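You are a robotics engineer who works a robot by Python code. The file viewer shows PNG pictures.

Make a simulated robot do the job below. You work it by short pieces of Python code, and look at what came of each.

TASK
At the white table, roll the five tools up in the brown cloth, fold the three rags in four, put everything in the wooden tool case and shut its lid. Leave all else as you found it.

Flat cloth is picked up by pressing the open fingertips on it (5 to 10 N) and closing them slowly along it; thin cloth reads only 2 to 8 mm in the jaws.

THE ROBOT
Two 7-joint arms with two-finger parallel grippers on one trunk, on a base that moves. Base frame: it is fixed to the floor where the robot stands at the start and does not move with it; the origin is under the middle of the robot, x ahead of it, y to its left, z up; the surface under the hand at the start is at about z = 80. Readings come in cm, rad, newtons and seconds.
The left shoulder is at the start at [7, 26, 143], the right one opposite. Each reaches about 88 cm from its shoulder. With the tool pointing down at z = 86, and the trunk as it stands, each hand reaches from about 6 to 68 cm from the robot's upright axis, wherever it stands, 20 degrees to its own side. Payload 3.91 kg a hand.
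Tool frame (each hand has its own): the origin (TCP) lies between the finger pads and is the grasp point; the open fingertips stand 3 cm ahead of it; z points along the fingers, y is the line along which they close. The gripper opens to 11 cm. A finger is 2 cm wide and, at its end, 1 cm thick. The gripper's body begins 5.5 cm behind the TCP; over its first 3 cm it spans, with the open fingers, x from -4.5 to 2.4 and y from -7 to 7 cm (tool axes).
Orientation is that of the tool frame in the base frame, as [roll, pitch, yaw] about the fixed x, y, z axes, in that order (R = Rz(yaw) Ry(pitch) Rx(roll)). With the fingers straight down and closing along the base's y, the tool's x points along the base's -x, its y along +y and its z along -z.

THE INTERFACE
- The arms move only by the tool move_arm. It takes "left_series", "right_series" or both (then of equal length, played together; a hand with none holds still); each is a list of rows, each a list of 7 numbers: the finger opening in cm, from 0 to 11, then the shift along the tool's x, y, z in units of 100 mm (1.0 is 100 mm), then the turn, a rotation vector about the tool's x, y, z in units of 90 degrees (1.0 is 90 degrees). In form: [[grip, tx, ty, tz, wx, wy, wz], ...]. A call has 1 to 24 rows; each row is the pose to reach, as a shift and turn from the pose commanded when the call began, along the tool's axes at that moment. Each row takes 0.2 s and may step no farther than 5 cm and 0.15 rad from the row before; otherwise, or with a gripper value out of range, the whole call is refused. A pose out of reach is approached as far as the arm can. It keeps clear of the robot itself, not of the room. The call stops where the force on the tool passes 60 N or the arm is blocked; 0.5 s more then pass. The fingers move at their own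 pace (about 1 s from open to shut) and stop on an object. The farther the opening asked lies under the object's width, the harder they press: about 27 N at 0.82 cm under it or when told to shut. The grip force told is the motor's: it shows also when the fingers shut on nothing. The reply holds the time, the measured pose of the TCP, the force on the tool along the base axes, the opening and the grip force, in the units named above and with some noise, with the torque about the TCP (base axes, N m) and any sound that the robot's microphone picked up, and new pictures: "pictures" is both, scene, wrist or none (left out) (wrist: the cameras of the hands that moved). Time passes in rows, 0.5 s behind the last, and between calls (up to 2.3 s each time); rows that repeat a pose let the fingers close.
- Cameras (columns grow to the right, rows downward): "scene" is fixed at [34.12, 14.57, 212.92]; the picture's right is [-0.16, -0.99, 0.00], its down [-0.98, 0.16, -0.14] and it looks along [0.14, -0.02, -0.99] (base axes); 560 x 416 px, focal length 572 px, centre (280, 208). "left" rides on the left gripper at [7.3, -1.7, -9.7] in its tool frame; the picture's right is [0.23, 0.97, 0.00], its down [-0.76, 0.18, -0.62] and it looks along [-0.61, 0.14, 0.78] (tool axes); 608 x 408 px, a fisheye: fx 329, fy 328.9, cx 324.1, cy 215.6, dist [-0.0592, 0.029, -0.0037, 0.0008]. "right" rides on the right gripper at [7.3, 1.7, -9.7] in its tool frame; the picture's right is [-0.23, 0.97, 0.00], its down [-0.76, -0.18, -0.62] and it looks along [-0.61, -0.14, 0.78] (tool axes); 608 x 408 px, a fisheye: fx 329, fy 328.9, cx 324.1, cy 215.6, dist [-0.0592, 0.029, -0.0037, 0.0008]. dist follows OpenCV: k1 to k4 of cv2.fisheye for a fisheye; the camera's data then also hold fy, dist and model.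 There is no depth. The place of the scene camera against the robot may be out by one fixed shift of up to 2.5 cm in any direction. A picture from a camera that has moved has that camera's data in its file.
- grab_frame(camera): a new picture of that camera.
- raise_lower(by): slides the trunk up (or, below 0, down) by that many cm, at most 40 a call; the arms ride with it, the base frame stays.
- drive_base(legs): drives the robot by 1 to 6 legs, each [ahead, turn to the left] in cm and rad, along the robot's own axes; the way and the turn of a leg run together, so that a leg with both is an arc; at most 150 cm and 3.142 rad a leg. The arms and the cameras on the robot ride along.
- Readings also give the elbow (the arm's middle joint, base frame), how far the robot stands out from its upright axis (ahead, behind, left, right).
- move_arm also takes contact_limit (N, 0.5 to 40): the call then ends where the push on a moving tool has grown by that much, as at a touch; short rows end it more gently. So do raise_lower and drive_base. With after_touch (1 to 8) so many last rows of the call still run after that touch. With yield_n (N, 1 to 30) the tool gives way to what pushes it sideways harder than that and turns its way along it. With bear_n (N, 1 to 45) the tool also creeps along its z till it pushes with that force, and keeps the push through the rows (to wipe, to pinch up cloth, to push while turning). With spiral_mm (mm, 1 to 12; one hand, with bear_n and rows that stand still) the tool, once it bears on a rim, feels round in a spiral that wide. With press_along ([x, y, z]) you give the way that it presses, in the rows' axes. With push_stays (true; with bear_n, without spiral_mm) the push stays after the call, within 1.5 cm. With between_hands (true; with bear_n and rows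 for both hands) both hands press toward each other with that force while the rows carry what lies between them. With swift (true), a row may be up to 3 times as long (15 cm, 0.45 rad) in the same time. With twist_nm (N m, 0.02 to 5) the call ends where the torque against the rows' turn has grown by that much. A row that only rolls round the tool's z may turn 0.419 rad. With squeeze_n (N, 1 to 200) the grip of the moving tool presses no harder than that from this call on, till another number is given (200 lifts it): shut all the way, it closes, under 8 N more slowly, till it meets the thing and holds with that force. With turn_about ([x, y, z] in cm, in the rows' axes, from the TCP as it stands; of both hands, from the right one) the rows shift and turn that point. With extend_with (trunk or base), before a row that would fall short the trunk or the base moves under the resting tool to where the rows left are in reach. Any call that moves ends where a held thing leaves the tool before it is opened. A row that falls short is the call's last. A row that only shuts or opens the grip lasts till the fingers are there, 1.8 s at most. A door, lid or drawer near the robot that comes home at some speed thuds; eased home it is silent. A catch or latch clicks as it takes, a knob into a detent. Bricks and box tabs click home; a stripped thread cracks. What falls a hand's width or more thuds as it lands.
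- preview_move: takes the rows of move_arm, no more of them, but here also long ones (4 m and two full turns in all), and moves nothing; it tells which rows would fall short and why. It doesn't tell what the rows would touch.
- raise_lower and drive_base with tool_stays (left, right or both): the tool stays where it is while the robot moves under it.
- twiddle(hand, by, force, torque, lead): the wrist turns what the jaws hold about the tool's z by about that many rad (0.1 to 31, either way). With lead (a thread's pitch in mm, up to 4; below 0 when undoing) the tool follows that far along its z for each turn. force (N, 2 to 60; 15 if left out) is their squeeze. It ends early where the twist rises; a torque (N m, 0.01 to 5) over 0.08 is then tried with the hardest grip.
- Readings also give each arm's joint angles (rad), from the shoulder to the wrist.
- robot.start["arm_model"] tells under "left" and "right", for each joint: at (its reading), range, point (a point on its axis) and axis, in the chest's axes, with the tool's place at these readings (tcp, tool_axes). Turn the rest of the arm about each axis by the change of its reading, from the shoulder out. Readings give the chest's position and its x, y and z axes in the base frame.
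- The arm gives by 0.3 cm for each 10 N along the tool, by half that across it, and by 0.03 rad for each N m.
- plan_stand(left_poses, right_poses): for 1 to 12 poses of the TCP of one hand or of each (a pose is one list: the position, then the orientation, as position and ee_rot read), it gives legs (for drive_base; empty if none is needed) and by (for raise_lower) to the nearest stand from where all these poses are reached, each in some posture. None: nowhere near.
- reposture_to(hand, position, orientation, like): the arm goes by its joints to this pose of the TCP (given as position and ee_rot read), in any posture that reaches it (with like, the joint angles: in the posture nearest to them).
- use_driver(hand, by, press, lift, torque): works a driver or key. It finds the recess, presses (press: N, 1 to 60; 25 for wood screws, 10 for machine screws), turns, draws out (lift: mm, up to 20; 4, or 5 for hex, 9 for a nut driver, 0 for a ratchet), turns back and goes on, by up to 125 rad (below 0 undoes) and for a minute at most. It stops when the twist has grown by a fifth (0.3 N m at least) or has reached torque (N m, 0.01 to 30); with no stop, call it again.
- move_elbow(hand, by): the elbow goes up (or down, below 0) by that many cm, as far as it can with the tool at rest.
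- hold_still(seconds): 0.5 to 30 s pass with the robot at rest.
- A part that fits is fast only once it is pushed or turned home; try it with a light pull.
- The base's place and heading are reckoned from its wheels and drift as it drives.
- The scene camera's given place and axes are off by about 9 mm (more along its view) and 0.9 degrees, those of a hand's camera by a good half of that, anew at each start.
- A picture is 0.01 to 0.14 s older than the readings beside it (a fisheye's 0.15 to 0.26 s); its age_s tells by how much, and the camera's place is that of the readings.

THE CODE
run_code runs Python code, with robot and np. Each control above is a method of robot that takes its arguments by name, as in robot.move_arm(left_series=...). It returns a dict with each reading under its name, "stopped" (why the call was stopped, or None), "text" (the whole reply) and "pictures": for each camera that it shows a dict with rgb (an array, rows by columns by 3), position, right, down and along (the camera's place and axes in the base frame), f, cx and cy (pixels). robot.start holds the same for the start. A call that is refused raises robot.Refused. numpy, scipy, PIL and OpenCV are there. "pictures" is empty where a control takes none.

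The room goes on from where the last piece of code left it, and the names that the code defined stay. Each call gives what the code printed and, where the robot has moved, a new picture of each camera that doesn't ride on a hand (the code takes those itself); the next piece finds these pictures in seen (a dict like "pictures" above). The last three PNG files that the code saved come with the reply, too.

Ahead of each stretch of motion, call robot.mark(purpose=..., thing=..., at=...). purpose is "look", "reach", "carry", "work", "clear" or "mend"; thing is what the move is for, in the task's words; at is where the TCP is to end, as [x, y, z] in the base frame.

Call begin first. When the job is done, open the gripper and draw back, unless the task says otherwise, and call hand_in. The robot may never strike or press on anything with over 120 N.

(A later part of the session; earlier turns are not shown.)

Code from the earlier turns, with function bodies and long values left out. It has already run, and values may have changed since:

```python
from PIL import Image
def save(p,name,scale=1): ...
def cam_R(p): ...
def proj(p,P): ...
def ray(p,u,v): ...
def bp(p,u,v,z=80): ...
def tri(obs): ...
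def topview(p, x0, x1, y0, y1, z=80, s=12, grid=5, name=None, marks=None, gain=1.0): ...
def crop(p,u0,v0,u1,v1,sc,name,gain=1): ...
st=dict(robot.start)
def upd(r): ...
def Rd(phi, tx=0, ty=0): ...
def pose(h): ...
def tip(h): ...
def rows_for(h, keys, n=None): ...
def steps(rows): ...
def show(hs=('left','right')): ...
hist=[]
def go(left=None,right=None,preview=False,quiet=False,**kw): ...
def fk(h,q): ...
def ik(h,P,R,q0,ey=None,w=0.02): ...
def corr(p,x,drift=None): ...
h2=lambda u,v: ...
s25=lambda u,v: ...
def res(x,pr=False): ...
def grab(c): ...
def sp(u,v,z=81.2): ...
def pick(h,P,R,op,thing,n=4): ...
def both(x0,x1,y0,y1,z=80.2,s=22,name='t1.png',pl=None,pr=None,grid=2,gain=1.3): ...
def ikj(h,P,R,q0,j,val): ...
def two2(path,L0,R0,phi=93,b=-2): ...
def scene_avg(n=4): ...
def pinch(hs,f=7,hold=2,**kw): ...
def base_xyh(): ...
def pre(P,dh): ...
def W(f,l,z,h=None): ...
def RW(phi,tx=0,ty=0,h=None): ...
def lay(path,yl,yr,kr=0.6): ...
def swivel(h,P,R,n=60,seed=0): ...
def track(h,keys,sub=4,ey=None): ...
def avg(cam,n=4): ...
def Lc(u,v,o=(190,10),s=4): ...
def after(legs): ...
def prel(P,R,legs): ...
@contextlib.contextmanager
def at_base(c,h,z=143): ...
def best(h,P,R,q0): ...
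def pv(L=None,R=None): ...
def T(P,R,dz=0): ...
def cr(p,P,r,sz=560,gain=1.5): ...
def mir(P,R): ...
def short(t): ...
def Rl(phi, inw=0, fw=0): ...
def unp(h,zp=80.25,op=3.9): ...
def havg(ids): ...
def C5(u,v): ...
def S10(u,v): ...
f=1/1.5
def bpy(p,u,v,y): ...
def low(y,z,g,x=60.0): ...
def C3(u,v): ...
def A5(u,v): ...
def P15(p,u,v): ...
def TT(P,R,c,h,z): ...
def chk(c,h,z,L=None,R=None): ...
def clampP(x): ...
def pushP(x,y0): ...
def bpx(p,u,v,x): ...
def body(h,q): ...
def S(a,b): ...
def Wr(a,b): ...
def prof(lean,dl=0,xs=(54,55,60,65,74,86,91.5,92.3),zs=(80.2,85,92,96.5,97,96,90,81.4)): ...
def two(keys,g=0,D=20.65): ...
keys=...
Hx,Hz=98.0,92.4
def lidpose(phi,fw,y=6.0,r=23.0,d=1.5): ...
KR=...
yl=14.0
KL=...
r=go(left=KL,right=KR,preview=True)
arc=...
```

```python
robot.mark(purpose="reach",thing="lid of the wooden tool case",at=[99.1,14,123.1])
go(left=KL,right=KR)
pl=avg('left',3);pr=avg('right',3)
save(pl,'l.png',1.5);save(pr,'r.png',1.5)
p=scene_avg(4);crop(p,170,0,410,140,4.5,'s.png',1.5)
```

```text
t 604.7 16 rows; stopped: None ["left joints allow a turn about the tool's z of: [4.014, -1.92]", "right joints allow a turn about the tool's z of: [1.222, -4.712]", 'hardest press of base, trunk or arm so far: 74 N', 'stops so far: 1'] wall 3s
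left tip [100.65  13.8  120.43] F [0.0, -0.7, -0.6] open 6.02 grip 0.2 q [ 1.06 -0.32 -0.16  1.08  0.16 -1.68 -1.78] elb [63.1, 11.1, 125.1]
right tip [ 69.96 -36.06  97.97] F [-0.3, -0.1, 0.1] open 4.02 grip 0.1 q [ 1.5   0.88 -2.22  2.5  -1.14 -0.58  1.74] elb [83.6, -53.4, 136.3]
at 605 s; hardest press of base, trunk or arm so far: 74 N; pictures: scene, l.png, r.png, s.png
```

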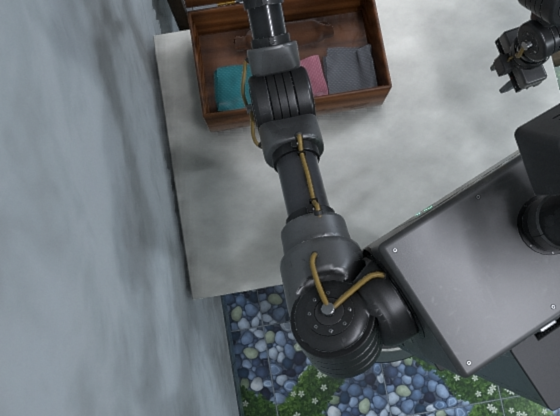

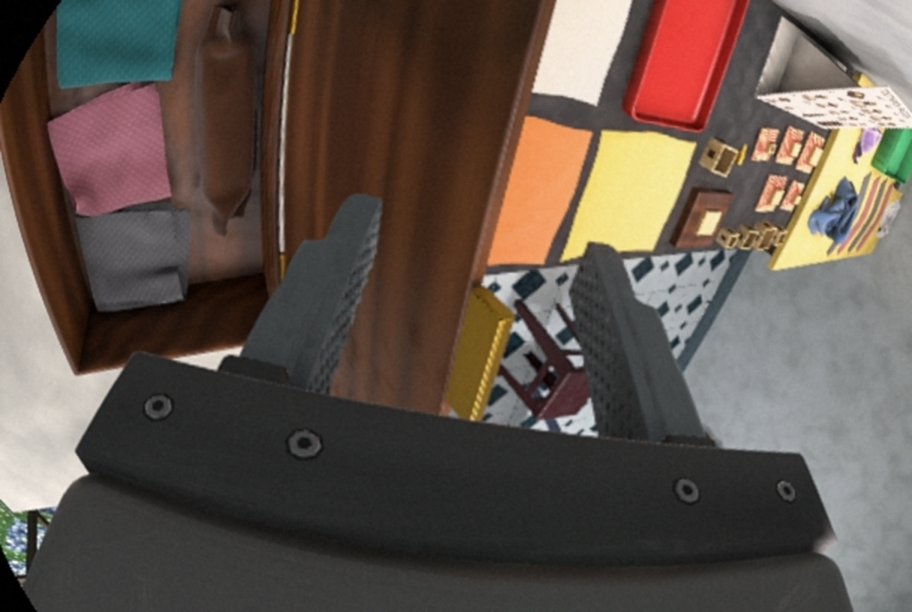

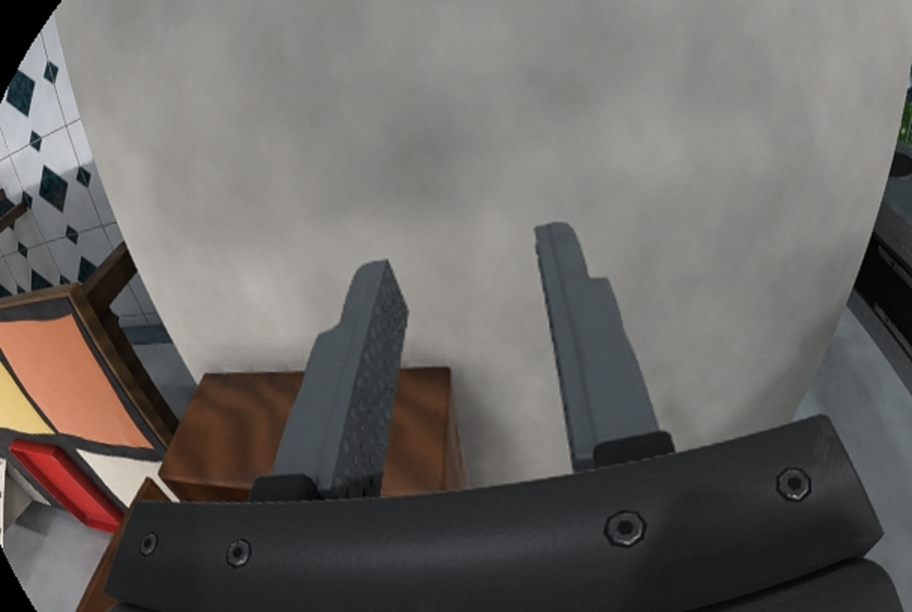

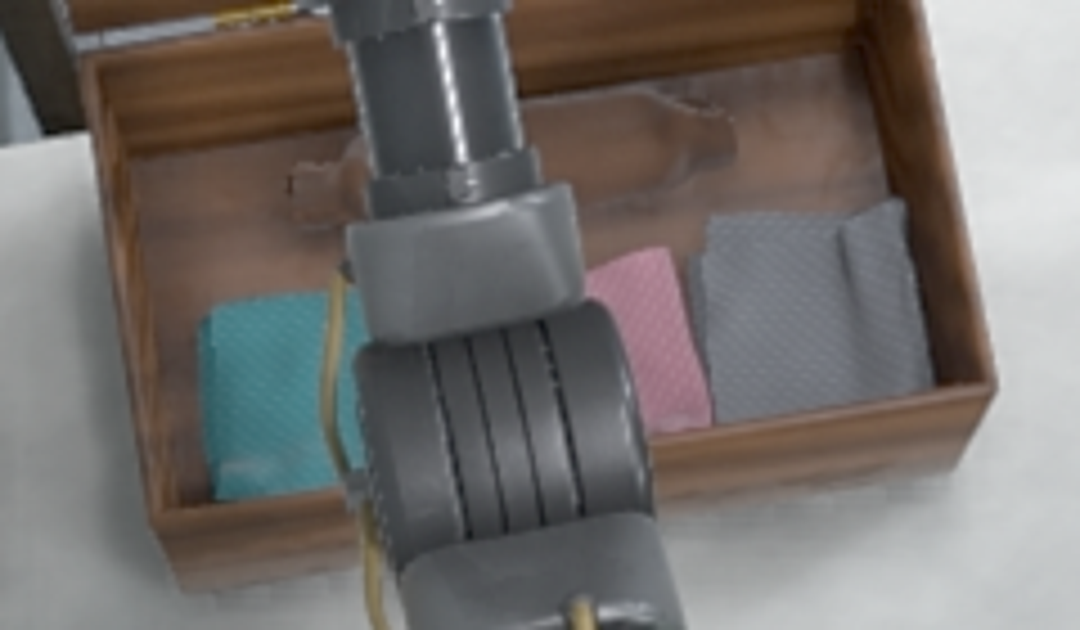

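```python
pl=avg('left',8)
print(pl['position'])
crop(pl,270,150,390,300,7,'c.png',1.3)
crop(pl,10,0,210,230,4.5,'c2.png',1.6)
for nm,(a,b) in {'edge in':(541,0),'edge out':(556,0),'edge in2':(470,280),'edge out2':(484,280),'edge in3':(438,410),'tab root':(479,287),'tab tip':(514,318),'tab tip in':(500,318),'tab end':(478,420),'tab root2':(447,405)}.items():
    print(nm,[np.round(bp(pl,a*f,b*f,z),1) for z in (115,116.5,118,119.5)])
```

```text
[ 93.37  20.96 130.91]
edge in [array([104.2,  21.2, 115. ]), array([103.1,  21.2, 116.5]), array([102.1,  21.2, 118. ]), array([101.1,  21.2, 119.5])]
edge out [array([104.8,  21.4, 115. ]), array([103.7,  21.4, 116.5]), array([102.7,  21.3, 118. ]), array([101.6,  21.3, 119.5])]
edge in2 [array([104.3,   8.2, 115. ]), array([103.3,   9.4, 116.5]), array([102.3,  10.6, 118. ]), array([101.2,  11.8, 119.5])]
edge out2 [array([105.1,   8.1, 115. ]), array([104. ,   9.3, 116.5]), array([102.9,  10.5, 118. ]), array([101.8,  11.7, 119.5])]
edge in3 [array([104.3,  -1.3, 115. ]), array([103.3,   0.8, 116.5]), array([102.3,   2.9, 118. ]), array([101.2,   5. , 119.5])]
tab root [array([104.9,   7.7, 115. ]), array([103.8,   8.9, 116.5]), array([102.7,  10.2, 118. ]), array([101.7,  11.4, 119.5])]
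tab tip [array([107.7,   5.2, 115. ]), array([106.4,   6.7, 116.5]), array([105. ,   8.2, 118. ]), array([103.7,   9.7, 119.5])]
tab tip in [array([106.8,   5.4, 115. ]), array([105.5,   6.9, 116.5]), array([104.2,   8.3, 118. ]), array([103. ,   9.8, 119.5])]
tab end [array([107.6,  -3.5, 115. ]), array([106.3,  -1.2, 116.5]), array([104.9,   1.1, 118. ]), array([103.6,   3.4, 119.5])]
tab root2 [array([104.9,  -1. , 115. ]), array([103.8,   1. , 116.5]), array([102.7,   3.1, 118. ]), array([101.6,   5.2, 119.5])]
at 605 s; hardest press of base, trunk or arm so far: 74 N; pictures: c.png, c2.png
```

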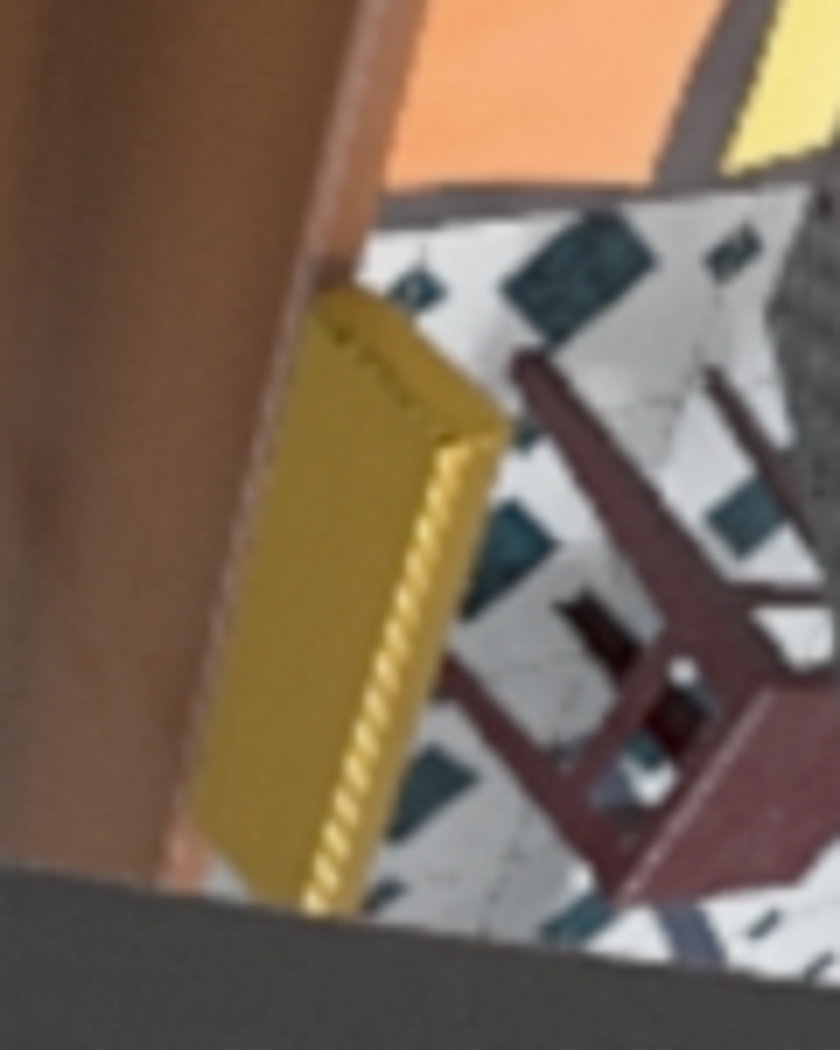

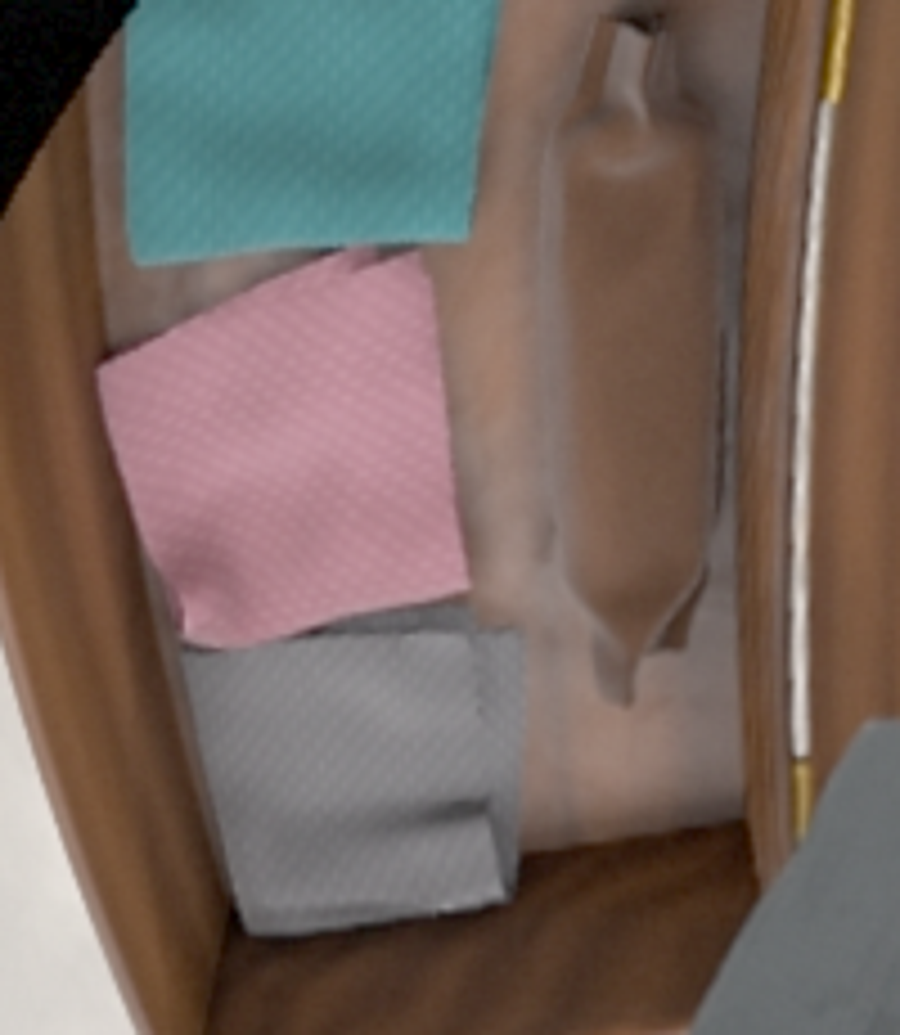

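```python
yl=6.8;inw=17
def LP(phi,fw,r,t):
    a=np.radians(phi);A=np.array([-np.cos(a),0,np.sin(a)]);Tt=np.array([np.sin(a),0,np.cos(a)])
    return np.array([Hx,yl,Hz])+r*A+t*Tt,Rl(90,inw,fw)
KL=[(3,np.array([102.5,9.5,120.3]),Rl(90,10,28),5.5),(6,np.array([103.7,yl,118.5]),Rl(90,inw,28),4.8),(9,np.array([103.55,yl,116.3]),Rl(90,inw,28),4.2)]
r=go(left=KL,preview=True)
tab=[(101.8,28,24.45,0.46,3.8),(95,27,24.55,0.4,3.4),(85,26,24.7,0.3,2.9),(72,27,24.8,0.15,2.5),(60,30,24.9,0,2.4),(45,37,25,-0.1,2.4),(30,45,25.1,-0.1,2.5),(15,53,25.15,-0.05,2.8),(6,58,25.15,0,3.0),(0,60,25.15,0,3.0)]
arc=[LP(*x[:4]) for x in tab]
print(pv([(k[1],k[2]) for k in KL]+arc+[(arc[-1][0]+[-4,0,2],Rl(90,inw,55)),(arc[-1][0]+[-5,3,8],Rl(90,10,45))]))
track('left',KL+[(0,a,b,4) for a,b in arc],ey=12)
```

```text
9 rows [(np.float64(1.6), np.float64(0.065))] every row is in reach
every row is in reach
[102.5   9.5 120.3] q [ 1.18 -0.33  0.13  0.8  -0.74 -1.54 -1.08] e 0.00 elb [ 64.6  12.  129.3]
[103.7   6.8 118.5] q [ 1.21 -0.34  0.19  0.65 -0.7  -1.42 -1.15] e 0.00 elb [ 64.9  12.  130.4]
[103.6   6.8 116.3] q [ 1.17 -0.33  0.16  0.66 -0.69 -1.39 -1.16] e 0.00 elb [ 64.5  12.  129. ]
[103.5   6.8 116.2] q [ 1.17 -0.33  0.16  0.66 -0.7  -1.39 -1.15] e 0.00 elb [ 64.5  12.  128.9]
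[100.5   6.8 116.8] q [ 1.13 -0.33  0.23  0.78 -1.03 -1.5  -0.87] e 0.00 elb [ 64.   12.  127.6]
[ 96.1   6.8 117. ] q [ 1.12 -0.4   0.48  0.86 -1.47 -1.73 -0.58] e 0.65 elb [ 63.9  10.1 127.1]
[ 90.5   6.8 116. ] q [ 1.03 -0.4   0.46  0.95 -1.47 -1.72 -0.62] e 5.76 elb [ 62.9   9.6 124.4]
[ 85.6   6.8 114. ] q [ 0.71 -0.4   0.25  1.39 -1.47 -1.58 -0.61] e 8.85 elb [ 57.    6.4 115.5]
[ 80.3   6.8 110. ] q [ 0.36 -0.4   0.18  1.83 -1.47 -1.45 -0.69] e 7.94 elb [ 48.    2.3 108.4]
[ 76.2   6.8 104.9] q [ 0.42  0.24 -0.39  2.09 -1.47 -0.93  0.08] e 0.37 elb [ 41.4  23.4 107.4]
[73.7  6.8 98.9] q [-0.    0.05 -0.09  2.05 -1.05 -0.89 -0.81] e 0.00 elb [ 30.5  12.  102.3]
[73.   6.8 95. ] q [-0.11  0.11 -0.17  1.96 -0.72 -0.69 -1.12] e 0.00 elb [ 25.8  12.  102.3]
[72.8  6.8 92.4] q [-0.14  0.12 -0.2   1.87 -0.61 -0.57 -1.23] e 0.00 elb [ 24.6  12.  102.4]
at 605 s; hardest press of base, trunk or arm so far: 74 N; pictures: scene
```

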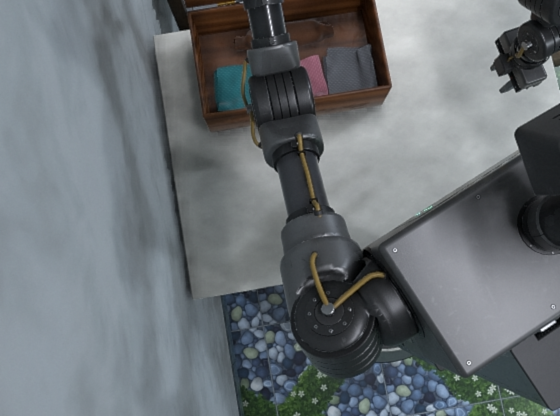

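```python
track('left',KL+[(0,a,b,4) for a,b in arc])
robot.mark(purpose="reach",thing="lid of the wooden tool case",at=[102.2,7.7,118.8])
go(left=KL[:2])
pl=avg('left',3);save(pl,'l.png',1.5)
```

```text
[102.5   9.5 120.3] q [ 1.11 -0.4   0.07  0.94 -0.1  -1.61 -1.65] e 0.00 elb [ 64.    8.9 127.3]
[103.7   6.8 118.5] q [ 1.16 -0.4   0.22  0.76 -0.4  -1.5  -1.45] e 0.00 elb [ 64.5   9.6 128.8]
[103.6   6.8 116.3] q [ 1.12 -0.39  0.2   0.76 -0.4  -1.47 -1.45] e 0.00 elb [ 64.1   9.7 127.6]
[103.5   6.8 116.2] q [ 1.12 -0.4   0.2   0.77 -0.4  -1.47 -1.45] e 0.00 elb [ 64.1   9.6 127.4]
[100.5   6.8 116.8] q [ 1.07 -0.4   0.27  0.91 -0.74 -1.6  -1.18] e 0.00 elb [ 63.4   9.3 125.7]
[ 96.1   6.8 117. ] q [ 1.12 -0.4   0.48  0.86 -1.47 -1.73 -0.58] e 0.65 elb [ 63.9  10.1 127.1]
[ 90.5   6.8 116. ] q [ 1.03 -0.4   0.46  0.95 -1.47 -1.72 -0.62] e 5.76 elb [ 62.8   9.6 124.4]
[ 85.6   6.8 114. ] q [ 0.71 -0.4   0.25  1.39 -1.47 -1.57 -0.6 ] e 8.85 elb [ 57.    6.4 115.4]
[ 80.3   6.8 110. ] q [ 0.36 -0.4   0.18  1.83 -1.47 -1.45 -0.69] e 7.94 elb [ 47.9   2.3 108.4]
[ 76.2   6.8 104.9] q [ 0.49  0.34 -0.54  2.1  -1.36 -0.9   0.15] e 0.00 elb [ 41.7  27.2 109.4]
[73.7  6.8 98.9] q [ 0.09  0.32 -0.42  2.07 -0.74 -0.83 -0.68] e 0.00 elb [ 29.5  21.5 104.1]
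[73.   6.8 95. ] q [-0.05  0.29 -0.41  1.97 -0.5  -0.65 -1.01] e 0.00 elb [ 25.4  18.6 103.4]
[72.8  6.8 92.4] q [-0.09  0.28 -0.41  1.88 -0.43 -0.53 -1.12] e 0.00 elb [ 24.4  17.5 103.2]
t 608.2 6 rows; stopped: None ["left joints allow a turn about the tool's z of: [2.269, -2.269]", 'hardest press of base, trunk or arm so far: 74 N', 'stops so far: 1'] wall 3s
left tip [103.69   6.86 118.43] F [-0.2, -0.6, 0.1] open 4.72 grip 0.1 q [ 1.38 -0.24 -0.11  0.34 -0.99 -1.06 -0.76] elb [65.5, 15.4, 136.3]
at 608 s; hardest press of base, trunk or arm so far: 74 N; pictures: scene, l.png
```

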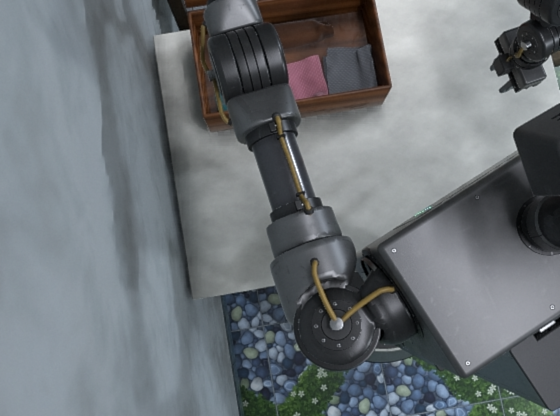

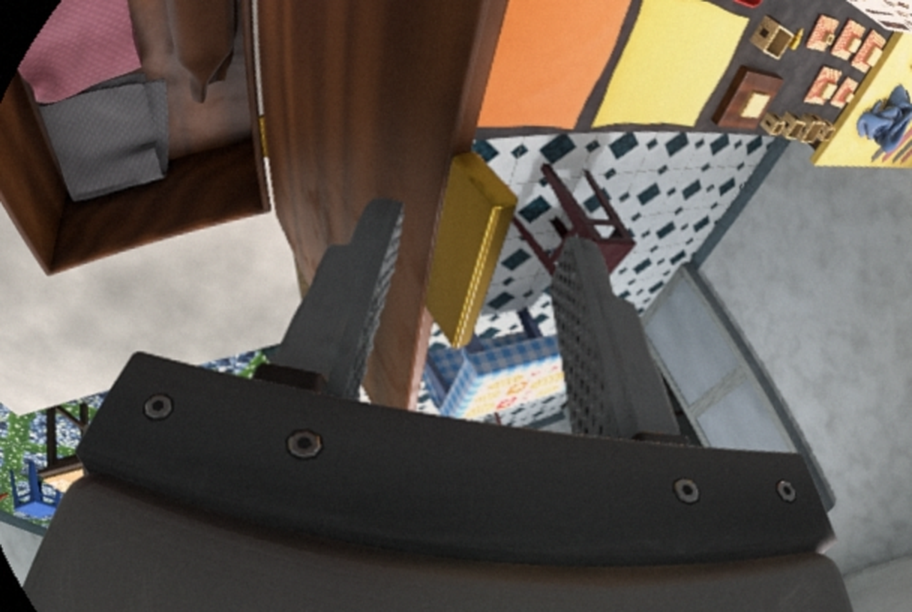

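```python
hl=[h_ for h_ in hist if h_['cam']=='left']
pA=[h_ for h_ in hl if abs(h_['position'][1]-20.96)<0.1][-1]
print(pA['position'],pl['position'],st['chest position'])
print('tab tip outer left',tri([(pA,514*f,318*f),(pl,517*f,198*f)]))
print('tab tip inner left',tri([(pA,500*f,319*f),(pl,494*f,205*f)]))
print('tab root inner left',tri([(pA,471*f,292*f),(pl,454*f,160*f)]))
print('tab root outer left',tri([(pA,480*f,286*f),(pl,472*f,152*f)]))
print('tab right end',[np.round(bp(pl,457*f,347*f,z),1) for z in (119,119.5,120)])
yl=8.0;inw=0
K0=[(3,np.array([103.55,yl,116.6]),Rl(90,6,28),4.2)]
arc=[LP(*x[:4]) for x in tab]
print(pv([(k[1],k[2]) for k in K0]+arc))
track('left',K0+[(0,a,b,4) for a,b in arc])
```

```text
[ 93.37  20.96 130.91] [ 97.65  17.38 126.63] [32.22, -17.31, 140.11]
tab tip outer left (array([104.28,   8.93, 118.7 ]), [np.float64(0.07), np.float64(0.07)])
tab tip inner left (array([102.81,   9.92, 119.7 ]), [np.float64(0.02), np.float64(0.02)])
tab root inner left (array([102.64,   9.7 , 117.7 ]), [np.float64(0.02), np.float64(0.02)])
tab root outer left (array([103.68,   9.15, 116.75]), [np.float64(0.04), np.float64(0.04)])
tab right end [array([103.7,   1.9, 119. ]), array([103.3,   2.9, 119.5]), array([102.9,   3.9, 120. ])]
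every row is in reach
[103.6   8.  116.6] q [ 1.3  -0.24 -0.28  0.53 -0.97 -1.16 -0.63] e 0.00 elb [ 65.2  14.6 133.3]
[103.5   8.  116.2] q [ 1.28 -0.25 -0.37  0.59 -0.93 -1.22 -0.58] e 0.00 elb [ 65.2  13.8 132.5]
[100.5   8.  116.8] q [ 1.21 -0.25 -0.26  0.75 -1.17 -1.38 -0.41] e 0.00 elb [ 64.6  14.  130.2]
[ 96.1   8.  117. ] q [ 1.07 -0.4   0.18  0.98 -1.47 -1.83 -0.39] e 0.03 elb [ 63.5   9.1 126. ]
[ 90.5   8.  116. ] q [ 0.72 -0.4  -0.09  1.59 -0.53 -1.93 -1.25] e 0.00 elb [ 57.4   5.6 116.1]
[ 85.6   8.  114. ] q [ 0.54 -0.4  -0.1   1.83 -0.54 -1.95 -1.3 ] e 0.00 elb [ 53.2   3.7 112. ]
[ 80.3   8.  110. ] q [ 0.29 -0.36 -0.12  2.07 -0.59 -1.81 -1.32] e 0.00 elb [ 45.7   2.1 107.2]
[ 76.2   8.  104.9] q [ 0.09 -0.13 -0.22  2.17 -0.65 -1.5  -1.12] e 0.00 elb [ 36.3   6.6 103.1]
[73.7  8.  98.9] q [ 0.22  0.42 -1.04  2.11  0.47 -1.1  -1.29] e 0.00 elb [ 31.5  24.8 105.6]
[73.  8. 95.] q [ 0.14  0.44 -1.08  2.    0.53 -0.84 -1.3 ] e 0.00 elb [ 28.8  24.3 105.2]
[72.8  8.  92.4] q [ 0.12  0.43 -1.09  1.91  0.54 -0.7  -1.27] e 0.00 elb [ 28.1  23.9 105.1]
at 608 s; hardest press of base, trunk or arm so far: 74 N; pictures: scene
```

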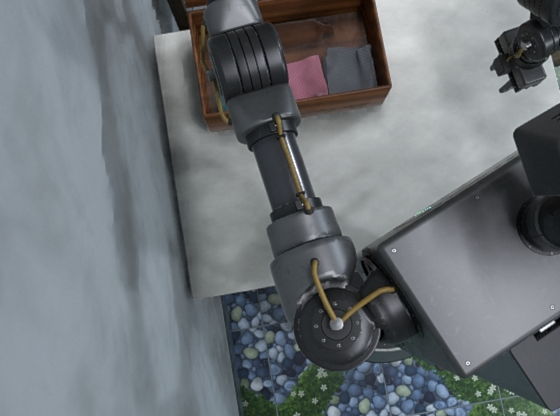

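```python
yl=13.5;inw=0
c1=LP(101.7,28,22.4,0.46)[0];print(c1)
KL=[(4,np.array([103.7,11.0,117.6]),Rl(90,6,28),4.8),(8,c1,Rl(90,0,28),4.3)]
r=go(left=KL,preview=True)
if 'every row' in r['text']:
    go(left=KL,contact_limit=6)
    pl=avg('left',3);save(pl,'l.png',1.5)
```

```text
[102.99  13.5  114.24]
8 rows [(np.float64(1.23), np.float64(0.054))] every row is in reach
t 611.8 8 rows; stopped: None ["left joints allow a turn about the tool's z of: [4.014, -3.142]", 'hardest press of base, trunk or arm so far: 74 N', 'stops so far: 1'] wall 3s
left tip [102.96  13.43 114.24] F [0.0, -0.8, -0.4] open 4.42 grip 0.1 q [ 1.26 -0.16 -0.37  0.6  -0.96 -1.16 -0.62] elb [64.4, 17.1, 131.4]
at 612 s; hardest press of base, trunk or arm so far: 74 N; pictures: scene, l.png
```

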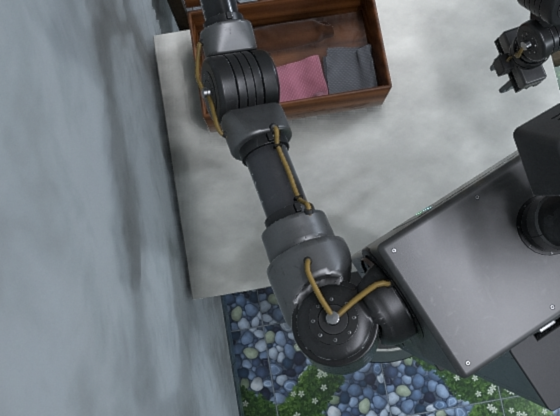

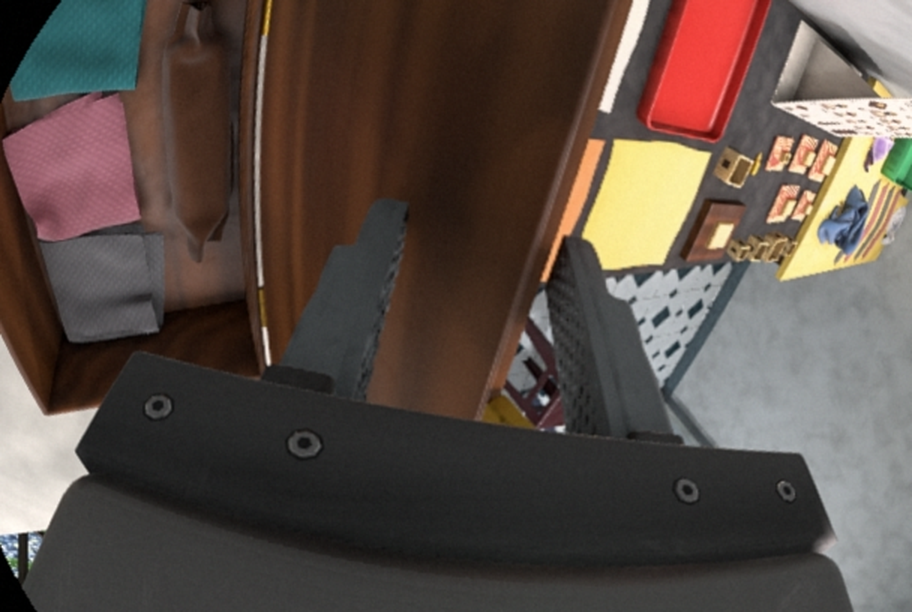

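```python
r=upd(robot.move_elbow(hand='left',by=-7));print(r['stopped'],[l for l in r['text'].split('\n')][:3]);show(['left'])
tab2=[(101.7,28,22.4,0.46,4.0),(95,28,22.45,0.4,3.6),(85,28,22.5,0.3,3.1),(72,29,22.6,0.15,2.7),(60,33,22.7,0,2.6)]
arc=[LP(*x[:4]) for x in tab2]
print(pv(arc));track('left',[(0,a,b,4) for a,b in arc])
```

```text
None ['time: 613.1', 'left_position: [101.6, 13.43, 116.94]', 'left_ee_rot: [2.653, 0.007, 1.569]']
left tip [103.01  13.41 114.29] F [0.0, -0.9, -0.4] open 4.42 grip 0.1 q [ 1.06 -0.29 -0.12  0.88 -0.22 -1.47 -1.45] elb [63.0, 12.2, 124.9]
every row is in reach
[103.   13.5 114.2] q [ 1.06 -0.29 -0.13  0.88 -0.22 -1.47 -1.45] e 0.00 elb [ 63.   12.2 124.9]
[100.4  13.5 114.7] q [ 0.97 -0.29 -0.12  1.08 -0.24 -1.59 -1.45] e 0.00 elb [ 61.6  11.7 122. ]
[ 96.3  13.5 114.8] q [ 0.85 -0.29 -0.1   1.32 -0.27 -1.72 -1.46] e 0.00 elb [ 59.6  10.7 118.5]
[ 91.2  13.5 113.9] q [ 0.7  -0.3  -0.09  1.58 -0.3  -1.83 -1.49] e 0.00 elb [ 56.4   9.1 114.5]
[ 86.6  13.5 112.1] q [ 0.53 -0.3  -0.07  1.81 -0.33 -1.83 -1.53] e 0.00 elb [ 52.1   7.2 110.5]
at 613 s; hardest press of base, trunk or arm so far: 74 N; pictures: scene
```

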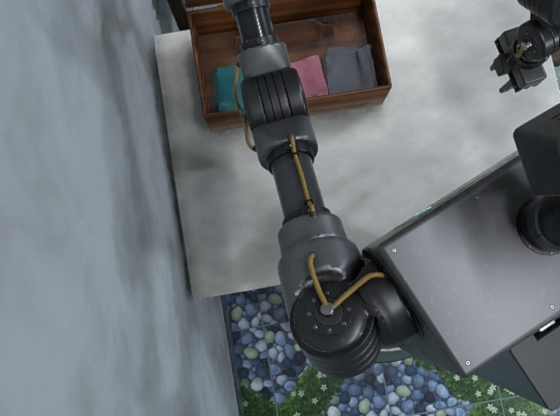

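```python
def arckeys(tb,ys=None,step=3.5):
    global yl
    K=[];ph0=tb[0][0];tbA=np.array(tb,float)
    phs=np.linspace(tb[0][0],tb[-1][0],int(np.ceil((tb[0][0]-tb[-1][0])/step))+1)[1:]
    for i,ph in enumerate(phs):
        v=[np.interp(-ph,-tbA[:,0],tbA[:,j]) for j in range(tbA.shape[1])]
        if tbA.shape[1]>5: yl=v[5]
        P,Rm=LP(*v[:4]);K.append((i+1,P,Rm,float(v[4])))
    return K
K=arckeys(tab2,step=2.5)
robot.mark(purpose="work",thing="lid of the wooden tool case",at=[85,13.5,114.6])
go(left=K,contact_limit=12)
pl=avg('left',3);save(pl,'l.png',1.5)
```

```text
t 620.4 17 rows; stopped: None ["left joints allow a turn about the tool's z of: [0.0, -1.047]", 'hardest press of base, trunk or arm so far: 74 N', 'stops so far: 1'] wall 9s
left tip [ 86.57  13.51 112.05] F [-0.1, -0.6, -0.7] open 2.66 grip 0.0 q [ 0.54 -0.23 -0.21  1.82 -0.06 -1.82 -1.66] elb [51.5, 9.4, 110.1]
at 620 s; hardest press of base, trunk or arm so far: 74 N; pictures: scene, l.png
```

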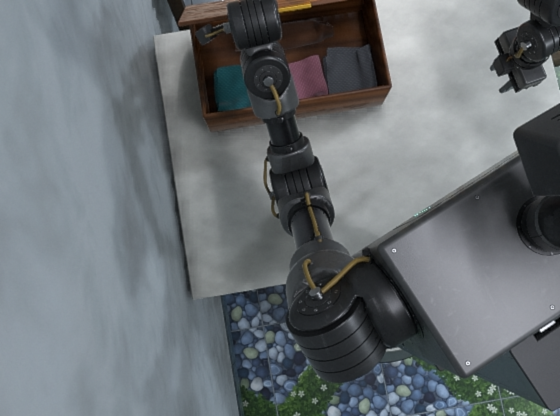

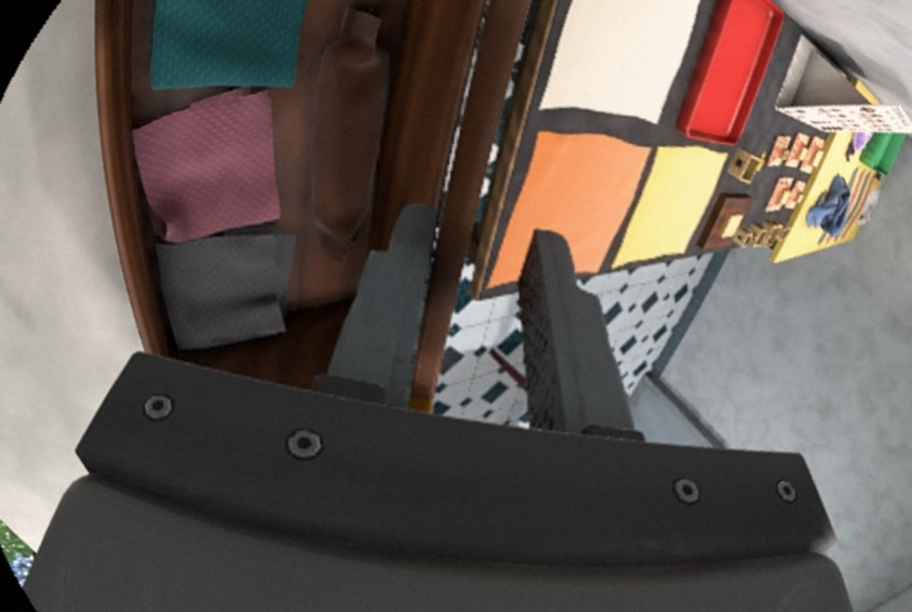

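```python
tab3=[(60,33,22.7,0,2.6,13.5),(52,41,22.8,0,2.6,10.9),(44,49,23.0,0,2.6,8.2),(36,53,24.2,0,2.6,7.8),(28,55,25.0,-0.1,2.6,7.8)]
K=arckeys(tab3,step=2.0)
r=go(left=K,preview=True)
track('left',K[3::4])
if 'every row' in r['text']:
    robot.mark(purpose="work",thing="lid of the wooden tool case",at=[70.2,7.8,93.9])
    go(left=K,contact_limit=8)
    pl=avg('left',3);save(pl,'l.png',1.5)
```

```text
16 rows [(np.float64(1.13), np.float64(0.038))] every row is in reach
[ 84.   10.9 110.4] q [ 0.36 -0.19 -0.28  1.98 -0.07 -1.67 -1.61] e 0.00 elb [ 46.1   8.2 106.6]
[ 81.5   8.2 108.4] q [ 0.24 -0.04 -0.46  2.08 -0.05 -1.46 -1.44] e 0.00 elb [ 40.2  11.1 104.1]
[ 78.4   7.8 106.6] q [ 0.23  0.19 -0.7   2.16  0.11 -1.34 -1.29] e 0.00 elb [ 36.2  18.2 104.1]
[ 75.9   7.8 104. ] q [ 0.22  0.31 -0.91  2.18  0.45 -1.21 -1.42] e 0.00 elb [ 33.5  21.7 104.6]
t 627.7 16 rows; stopped: None ["left joints allow a turn about the tool's z of: [3.316, -1.571]", 'hardest press of base, trunk or arm so far: 74 N', 'stops so far: 1'] wall 8s
left tip [ 75.98   7.87 103.99] F [0.3, -0.8, -1.8] open 2.69 grip 0.9 q [ 0.17  0.27 -0.84  2.18  0.44 -1.2  -1.49] elb [32.8, 19.7, 103.8]
at 628 s; hardest press of base, trunk or arm so far: 74 N; pictures: scene, l.png
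```

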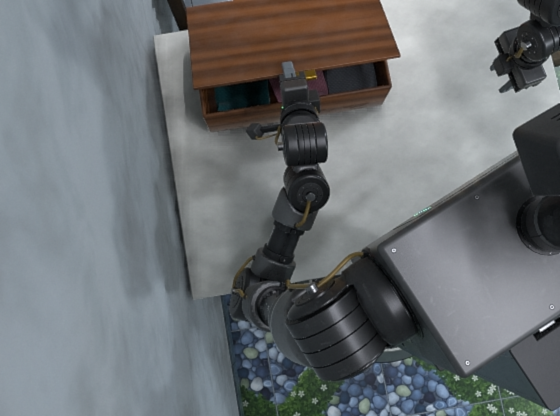

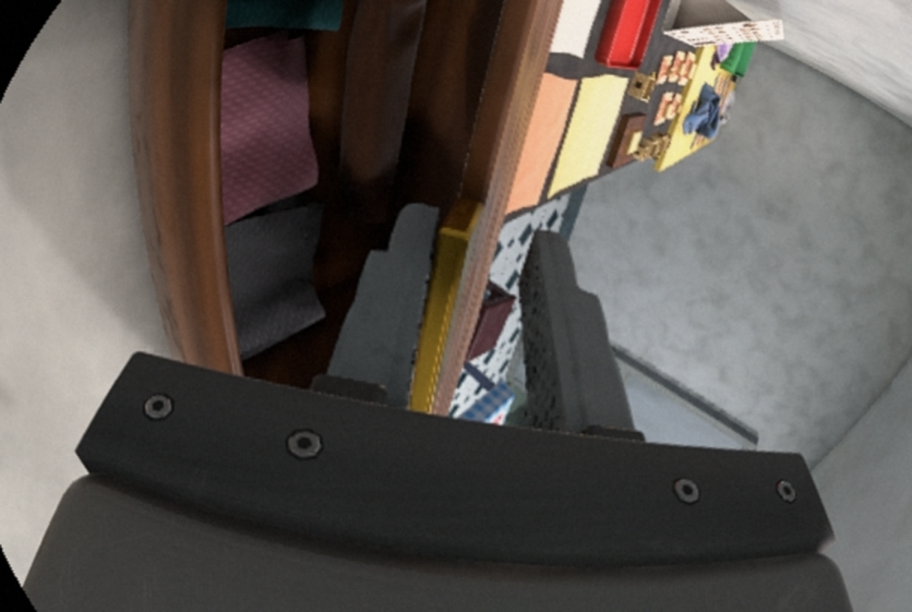

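```python
tab4=[(28,55,25.0,-0.1,2.6,7.8),(15,57,25.1,-0.05,2.6,7.8),(5,58,25.05,0,2.6,7.8)]
K=arckeys(tab4,step=2.0)
r=go(left=K,preview=True)
if 'every row' in r['text']:
    go(left=K,contact_limit=8)
    pl=avg('left',4);save(pl,'l.png',1.5)
    crop(pl,220,80,400,290,5,'c.png',1.6)
```

```text
12 rows [(np.float64(0.85), np.float64(0.005))] every row is in reach
t 632.3 12 rows; stopped: None ["left joints allow a turn about the tool's z of: [1.92, -3.316]", 'hardest press of base, trunk or arm so far: 74 N', 'stops so far: 1'] wall 4s
left tip [72.99  7.79 94.5 ] F [-0.3, -0.9, -2.2] open 2.69 grip 0.5 q [ 0.02  0.35 -0.88  2.    0.4  -0.82 -1.38] elb [26.5, 20.3, 103.7]
at 632 s; hardest press of base, trunk or arm so far: 74 N; pictures: scene, l.png, c.png
```

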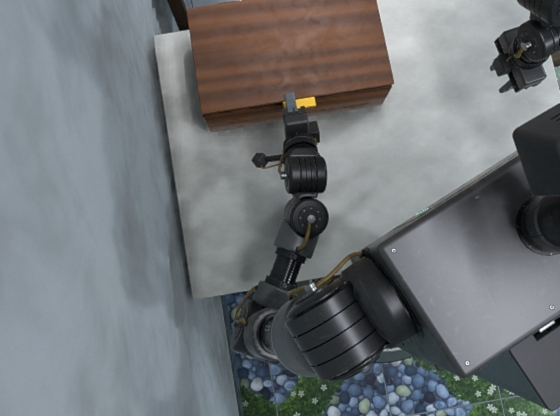

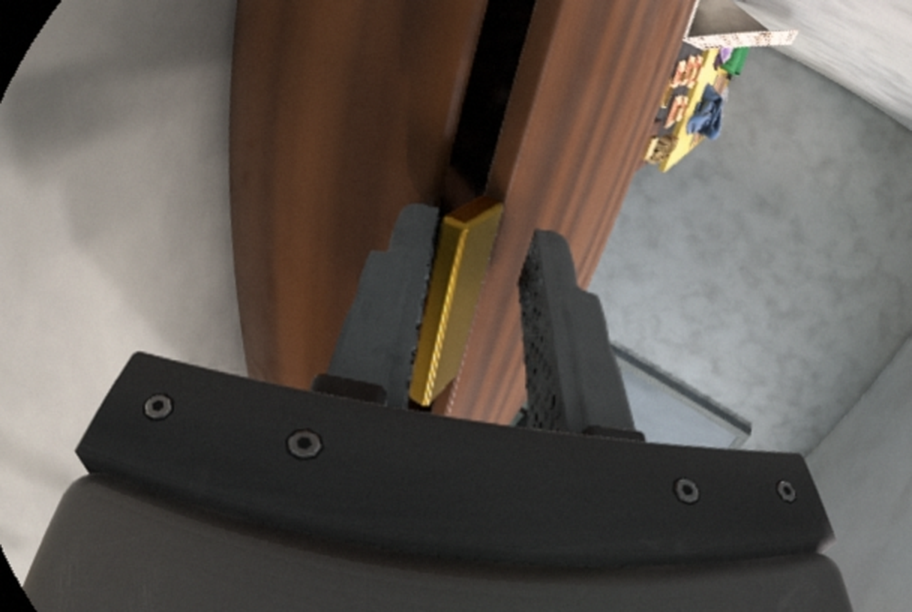

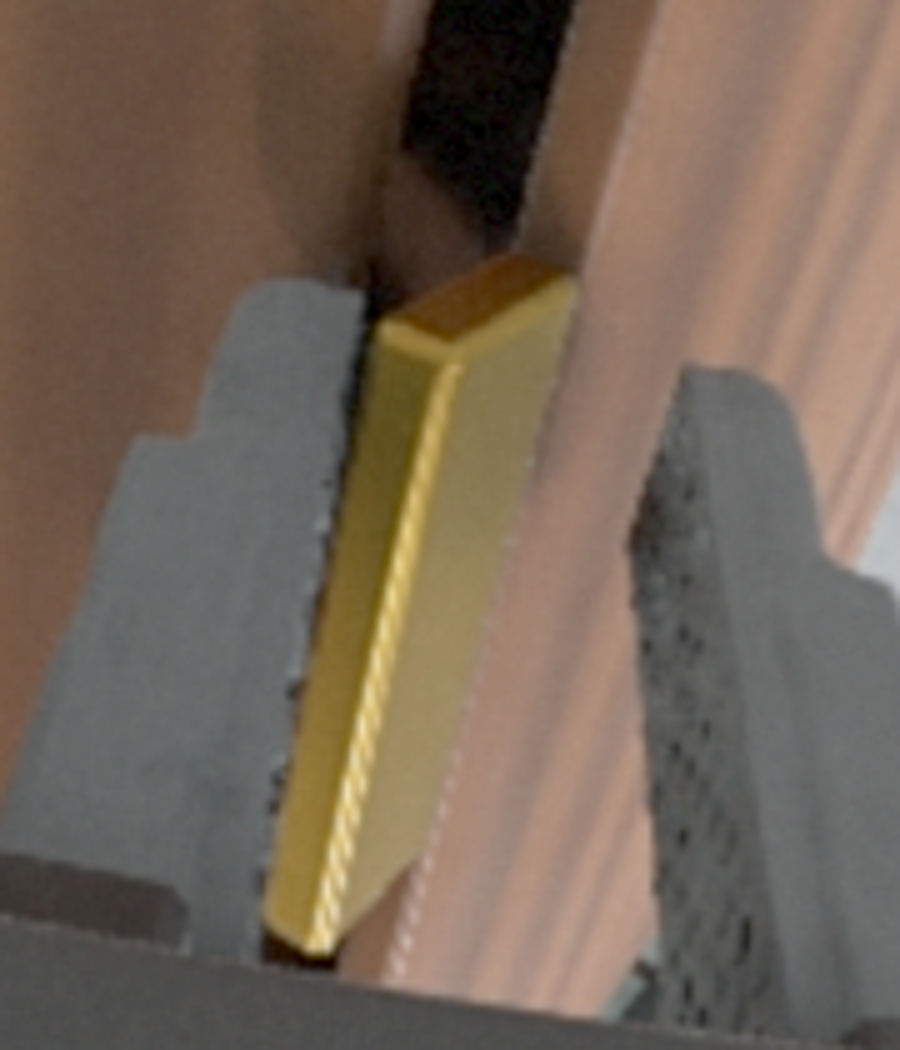

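```python
w1=bp(pl,232*f,170*f,80);w2=bp(pl,447*f,150*f,92);print(np.round(w1,2),np.round(w2,2),np.round(bp(pl,447*f,150*f,92.4),2))
if min(w1[0],w2[0])>72.75:
    Rm=pose('left')[1];Rm=Rl(90,0,58)
    K=[(4,np.array([72.9,7.8,93.2]),Rm,2.6),(10,np.array([72.85,7.8,92.2]),Rm,2.6),(18,np.array([72.85,7.8,91.0]),Rm,2.6)]
    go(left=K,contact_limit=5)
    pl=avg('left',4);save(pl,'l.png',1.5)
    crop(pl,220,0,400,290,3.6,'c.png',1.6)
```

```text
[73.45  5.02 80.  ] [73.98  9.76 92.  ] [73.35 10.02 92.4 ]
t 635.5 18 rows; stopped: stopped in row 13 (left hand): the force on the tool changed by as much as was asked; the commanded pose now lies on the row's line, as far along as the tool got ["left joints allow a turn about the tool's z of: [1.92, -3.142]", 'hardest press of base, trunk or arm so far: 74 N', 'stops so far: 1', "stopped in row 13 (left hand): the force on the tool changed by as much as was asked; the commanded pose now lies on the row's line, as far along as the tool got"] wall 3s
left tip [72.89  7.81 92.23] F [1.0, -0.8, 1.2] open 2.69 grip 0.5 q [ 0.01  0.35 -0.89  1.92  0.4  -0.72 -1.37] elb [26.0, 20.0, 103.7]
at 635 s; hardest press of base, trunk or arm so far: 74 N; pictures: scene, l.png, c.png
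```

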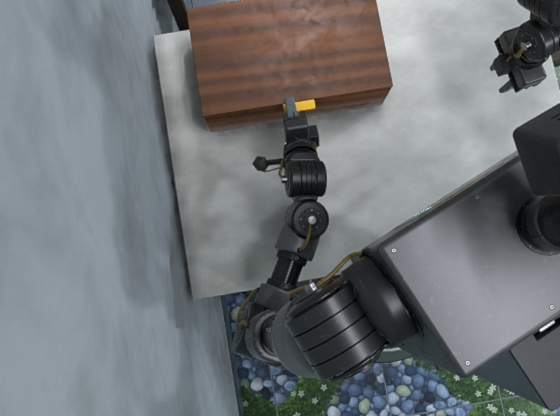

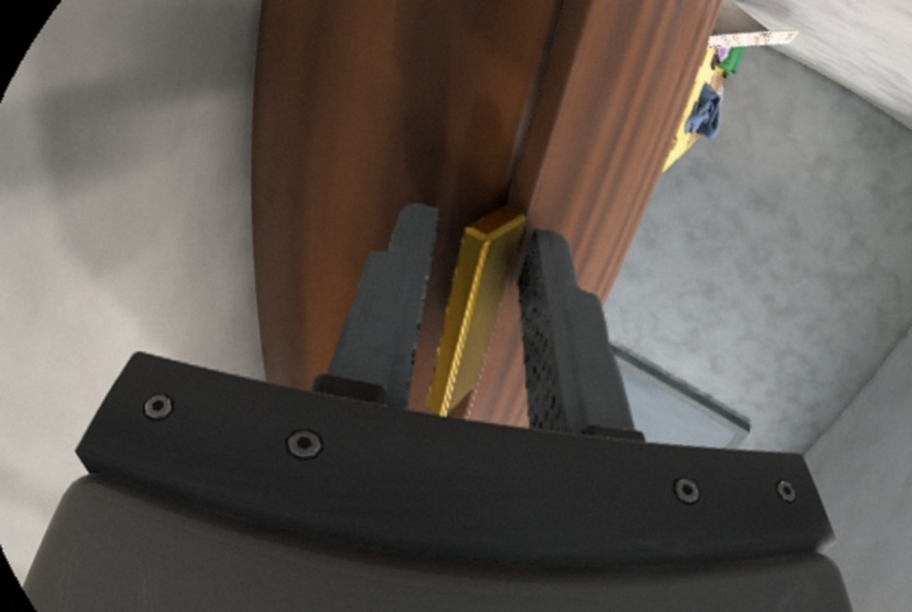

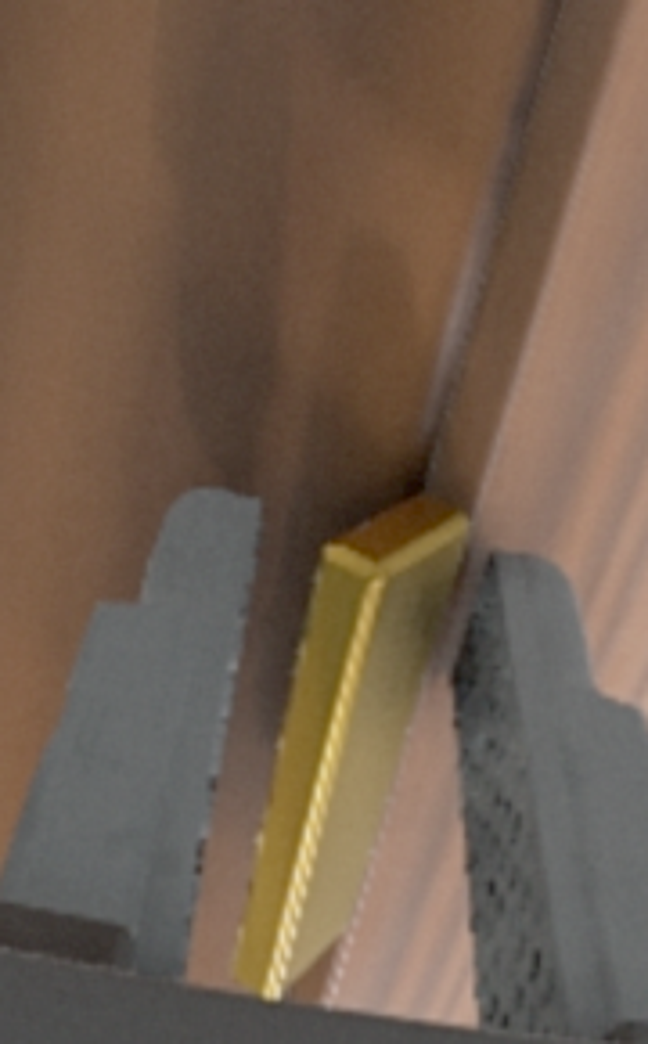

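```python
Rm=Rl(90,0,58);t0_=tip('left')
K=[(2,t0_-0.8*Rm[:,2],Rm,3.4),(6,t0_-5*Rm[:,2],Rm,4.2),(10,np.array([64.5,8.8,96.2]),Rl(90,0,45),4.5),(14,np.array([59.5,10.5,96.5]),Rl(90,0,28),4.5)]
r=go(left=K,preview=True);track('left',K)
```

```text
14 rows [(np.float64(1.4), np.float64(0.089))] every row is in reach
[72.2  7.8 92.7] q [-0.    0.36 -0.89  1.96  0.41 -0.74 -1.38] e 0.00 elb [ 25.5  20.2 103.8]
[68.6  7.8 94.9] q [-0.08  0.4  -0.89  2.1   0.49 -0.79 -1.47] e 0.00 elb [ 22.4  20.4 104.2]
[64.5  8.8 96.2] q [-0.09  0.41 -0.86  2.27  0.53 -1.17 -1.57] e 0.00 elb [ 22.1  20.7 104.3]
[59.5 10.5 96.5] q [-0.05  0.41 -0.8   2.38  0.52 -1.61 -1.59] e 0.00 elb [ 23.4  21.6 104.4]
at 635 s; hardest press of base, trunk or arm so far: 74 N; pictures: scene
```

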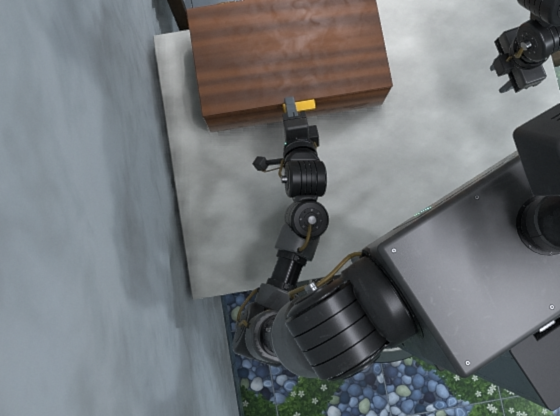

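```python
robot.mark(purpose="clear",thing="lid of the wooden tool case",at=[58.1,10.5,99.1])
go(left=K)
pl=avg('left',4);save(pl,'l.png',1.5)
p=scene_avg(4)
p0=robot.start['pictures']['scene']
Image.fromarray(np.hstack([p0['rgb'],p['rgb']])).resize((1680,624),Image.LANCZOS).save('s.png')
```

```text
t 638.8 14 rows; stopped: None ["left joints allow a turn about the tool's z of: [1.396, -4.712]", 'hardest press of base, trunk or arm so far: 74 N', 'stops so far: 1'] wall 3s
left tip [59.49 10.48 96.55] F [0.2, -0.7, -0.4] open 4.35 grip 0.0 q [-0.1   0.35 -0.7   2.39  0.42 -1.62 -1.6 ] elb [22.5, 19.1, 103.8]
at 639 s; hardest press of base, trunk or arm so far: 74 N; pictures: scene, l.png, s.png
```

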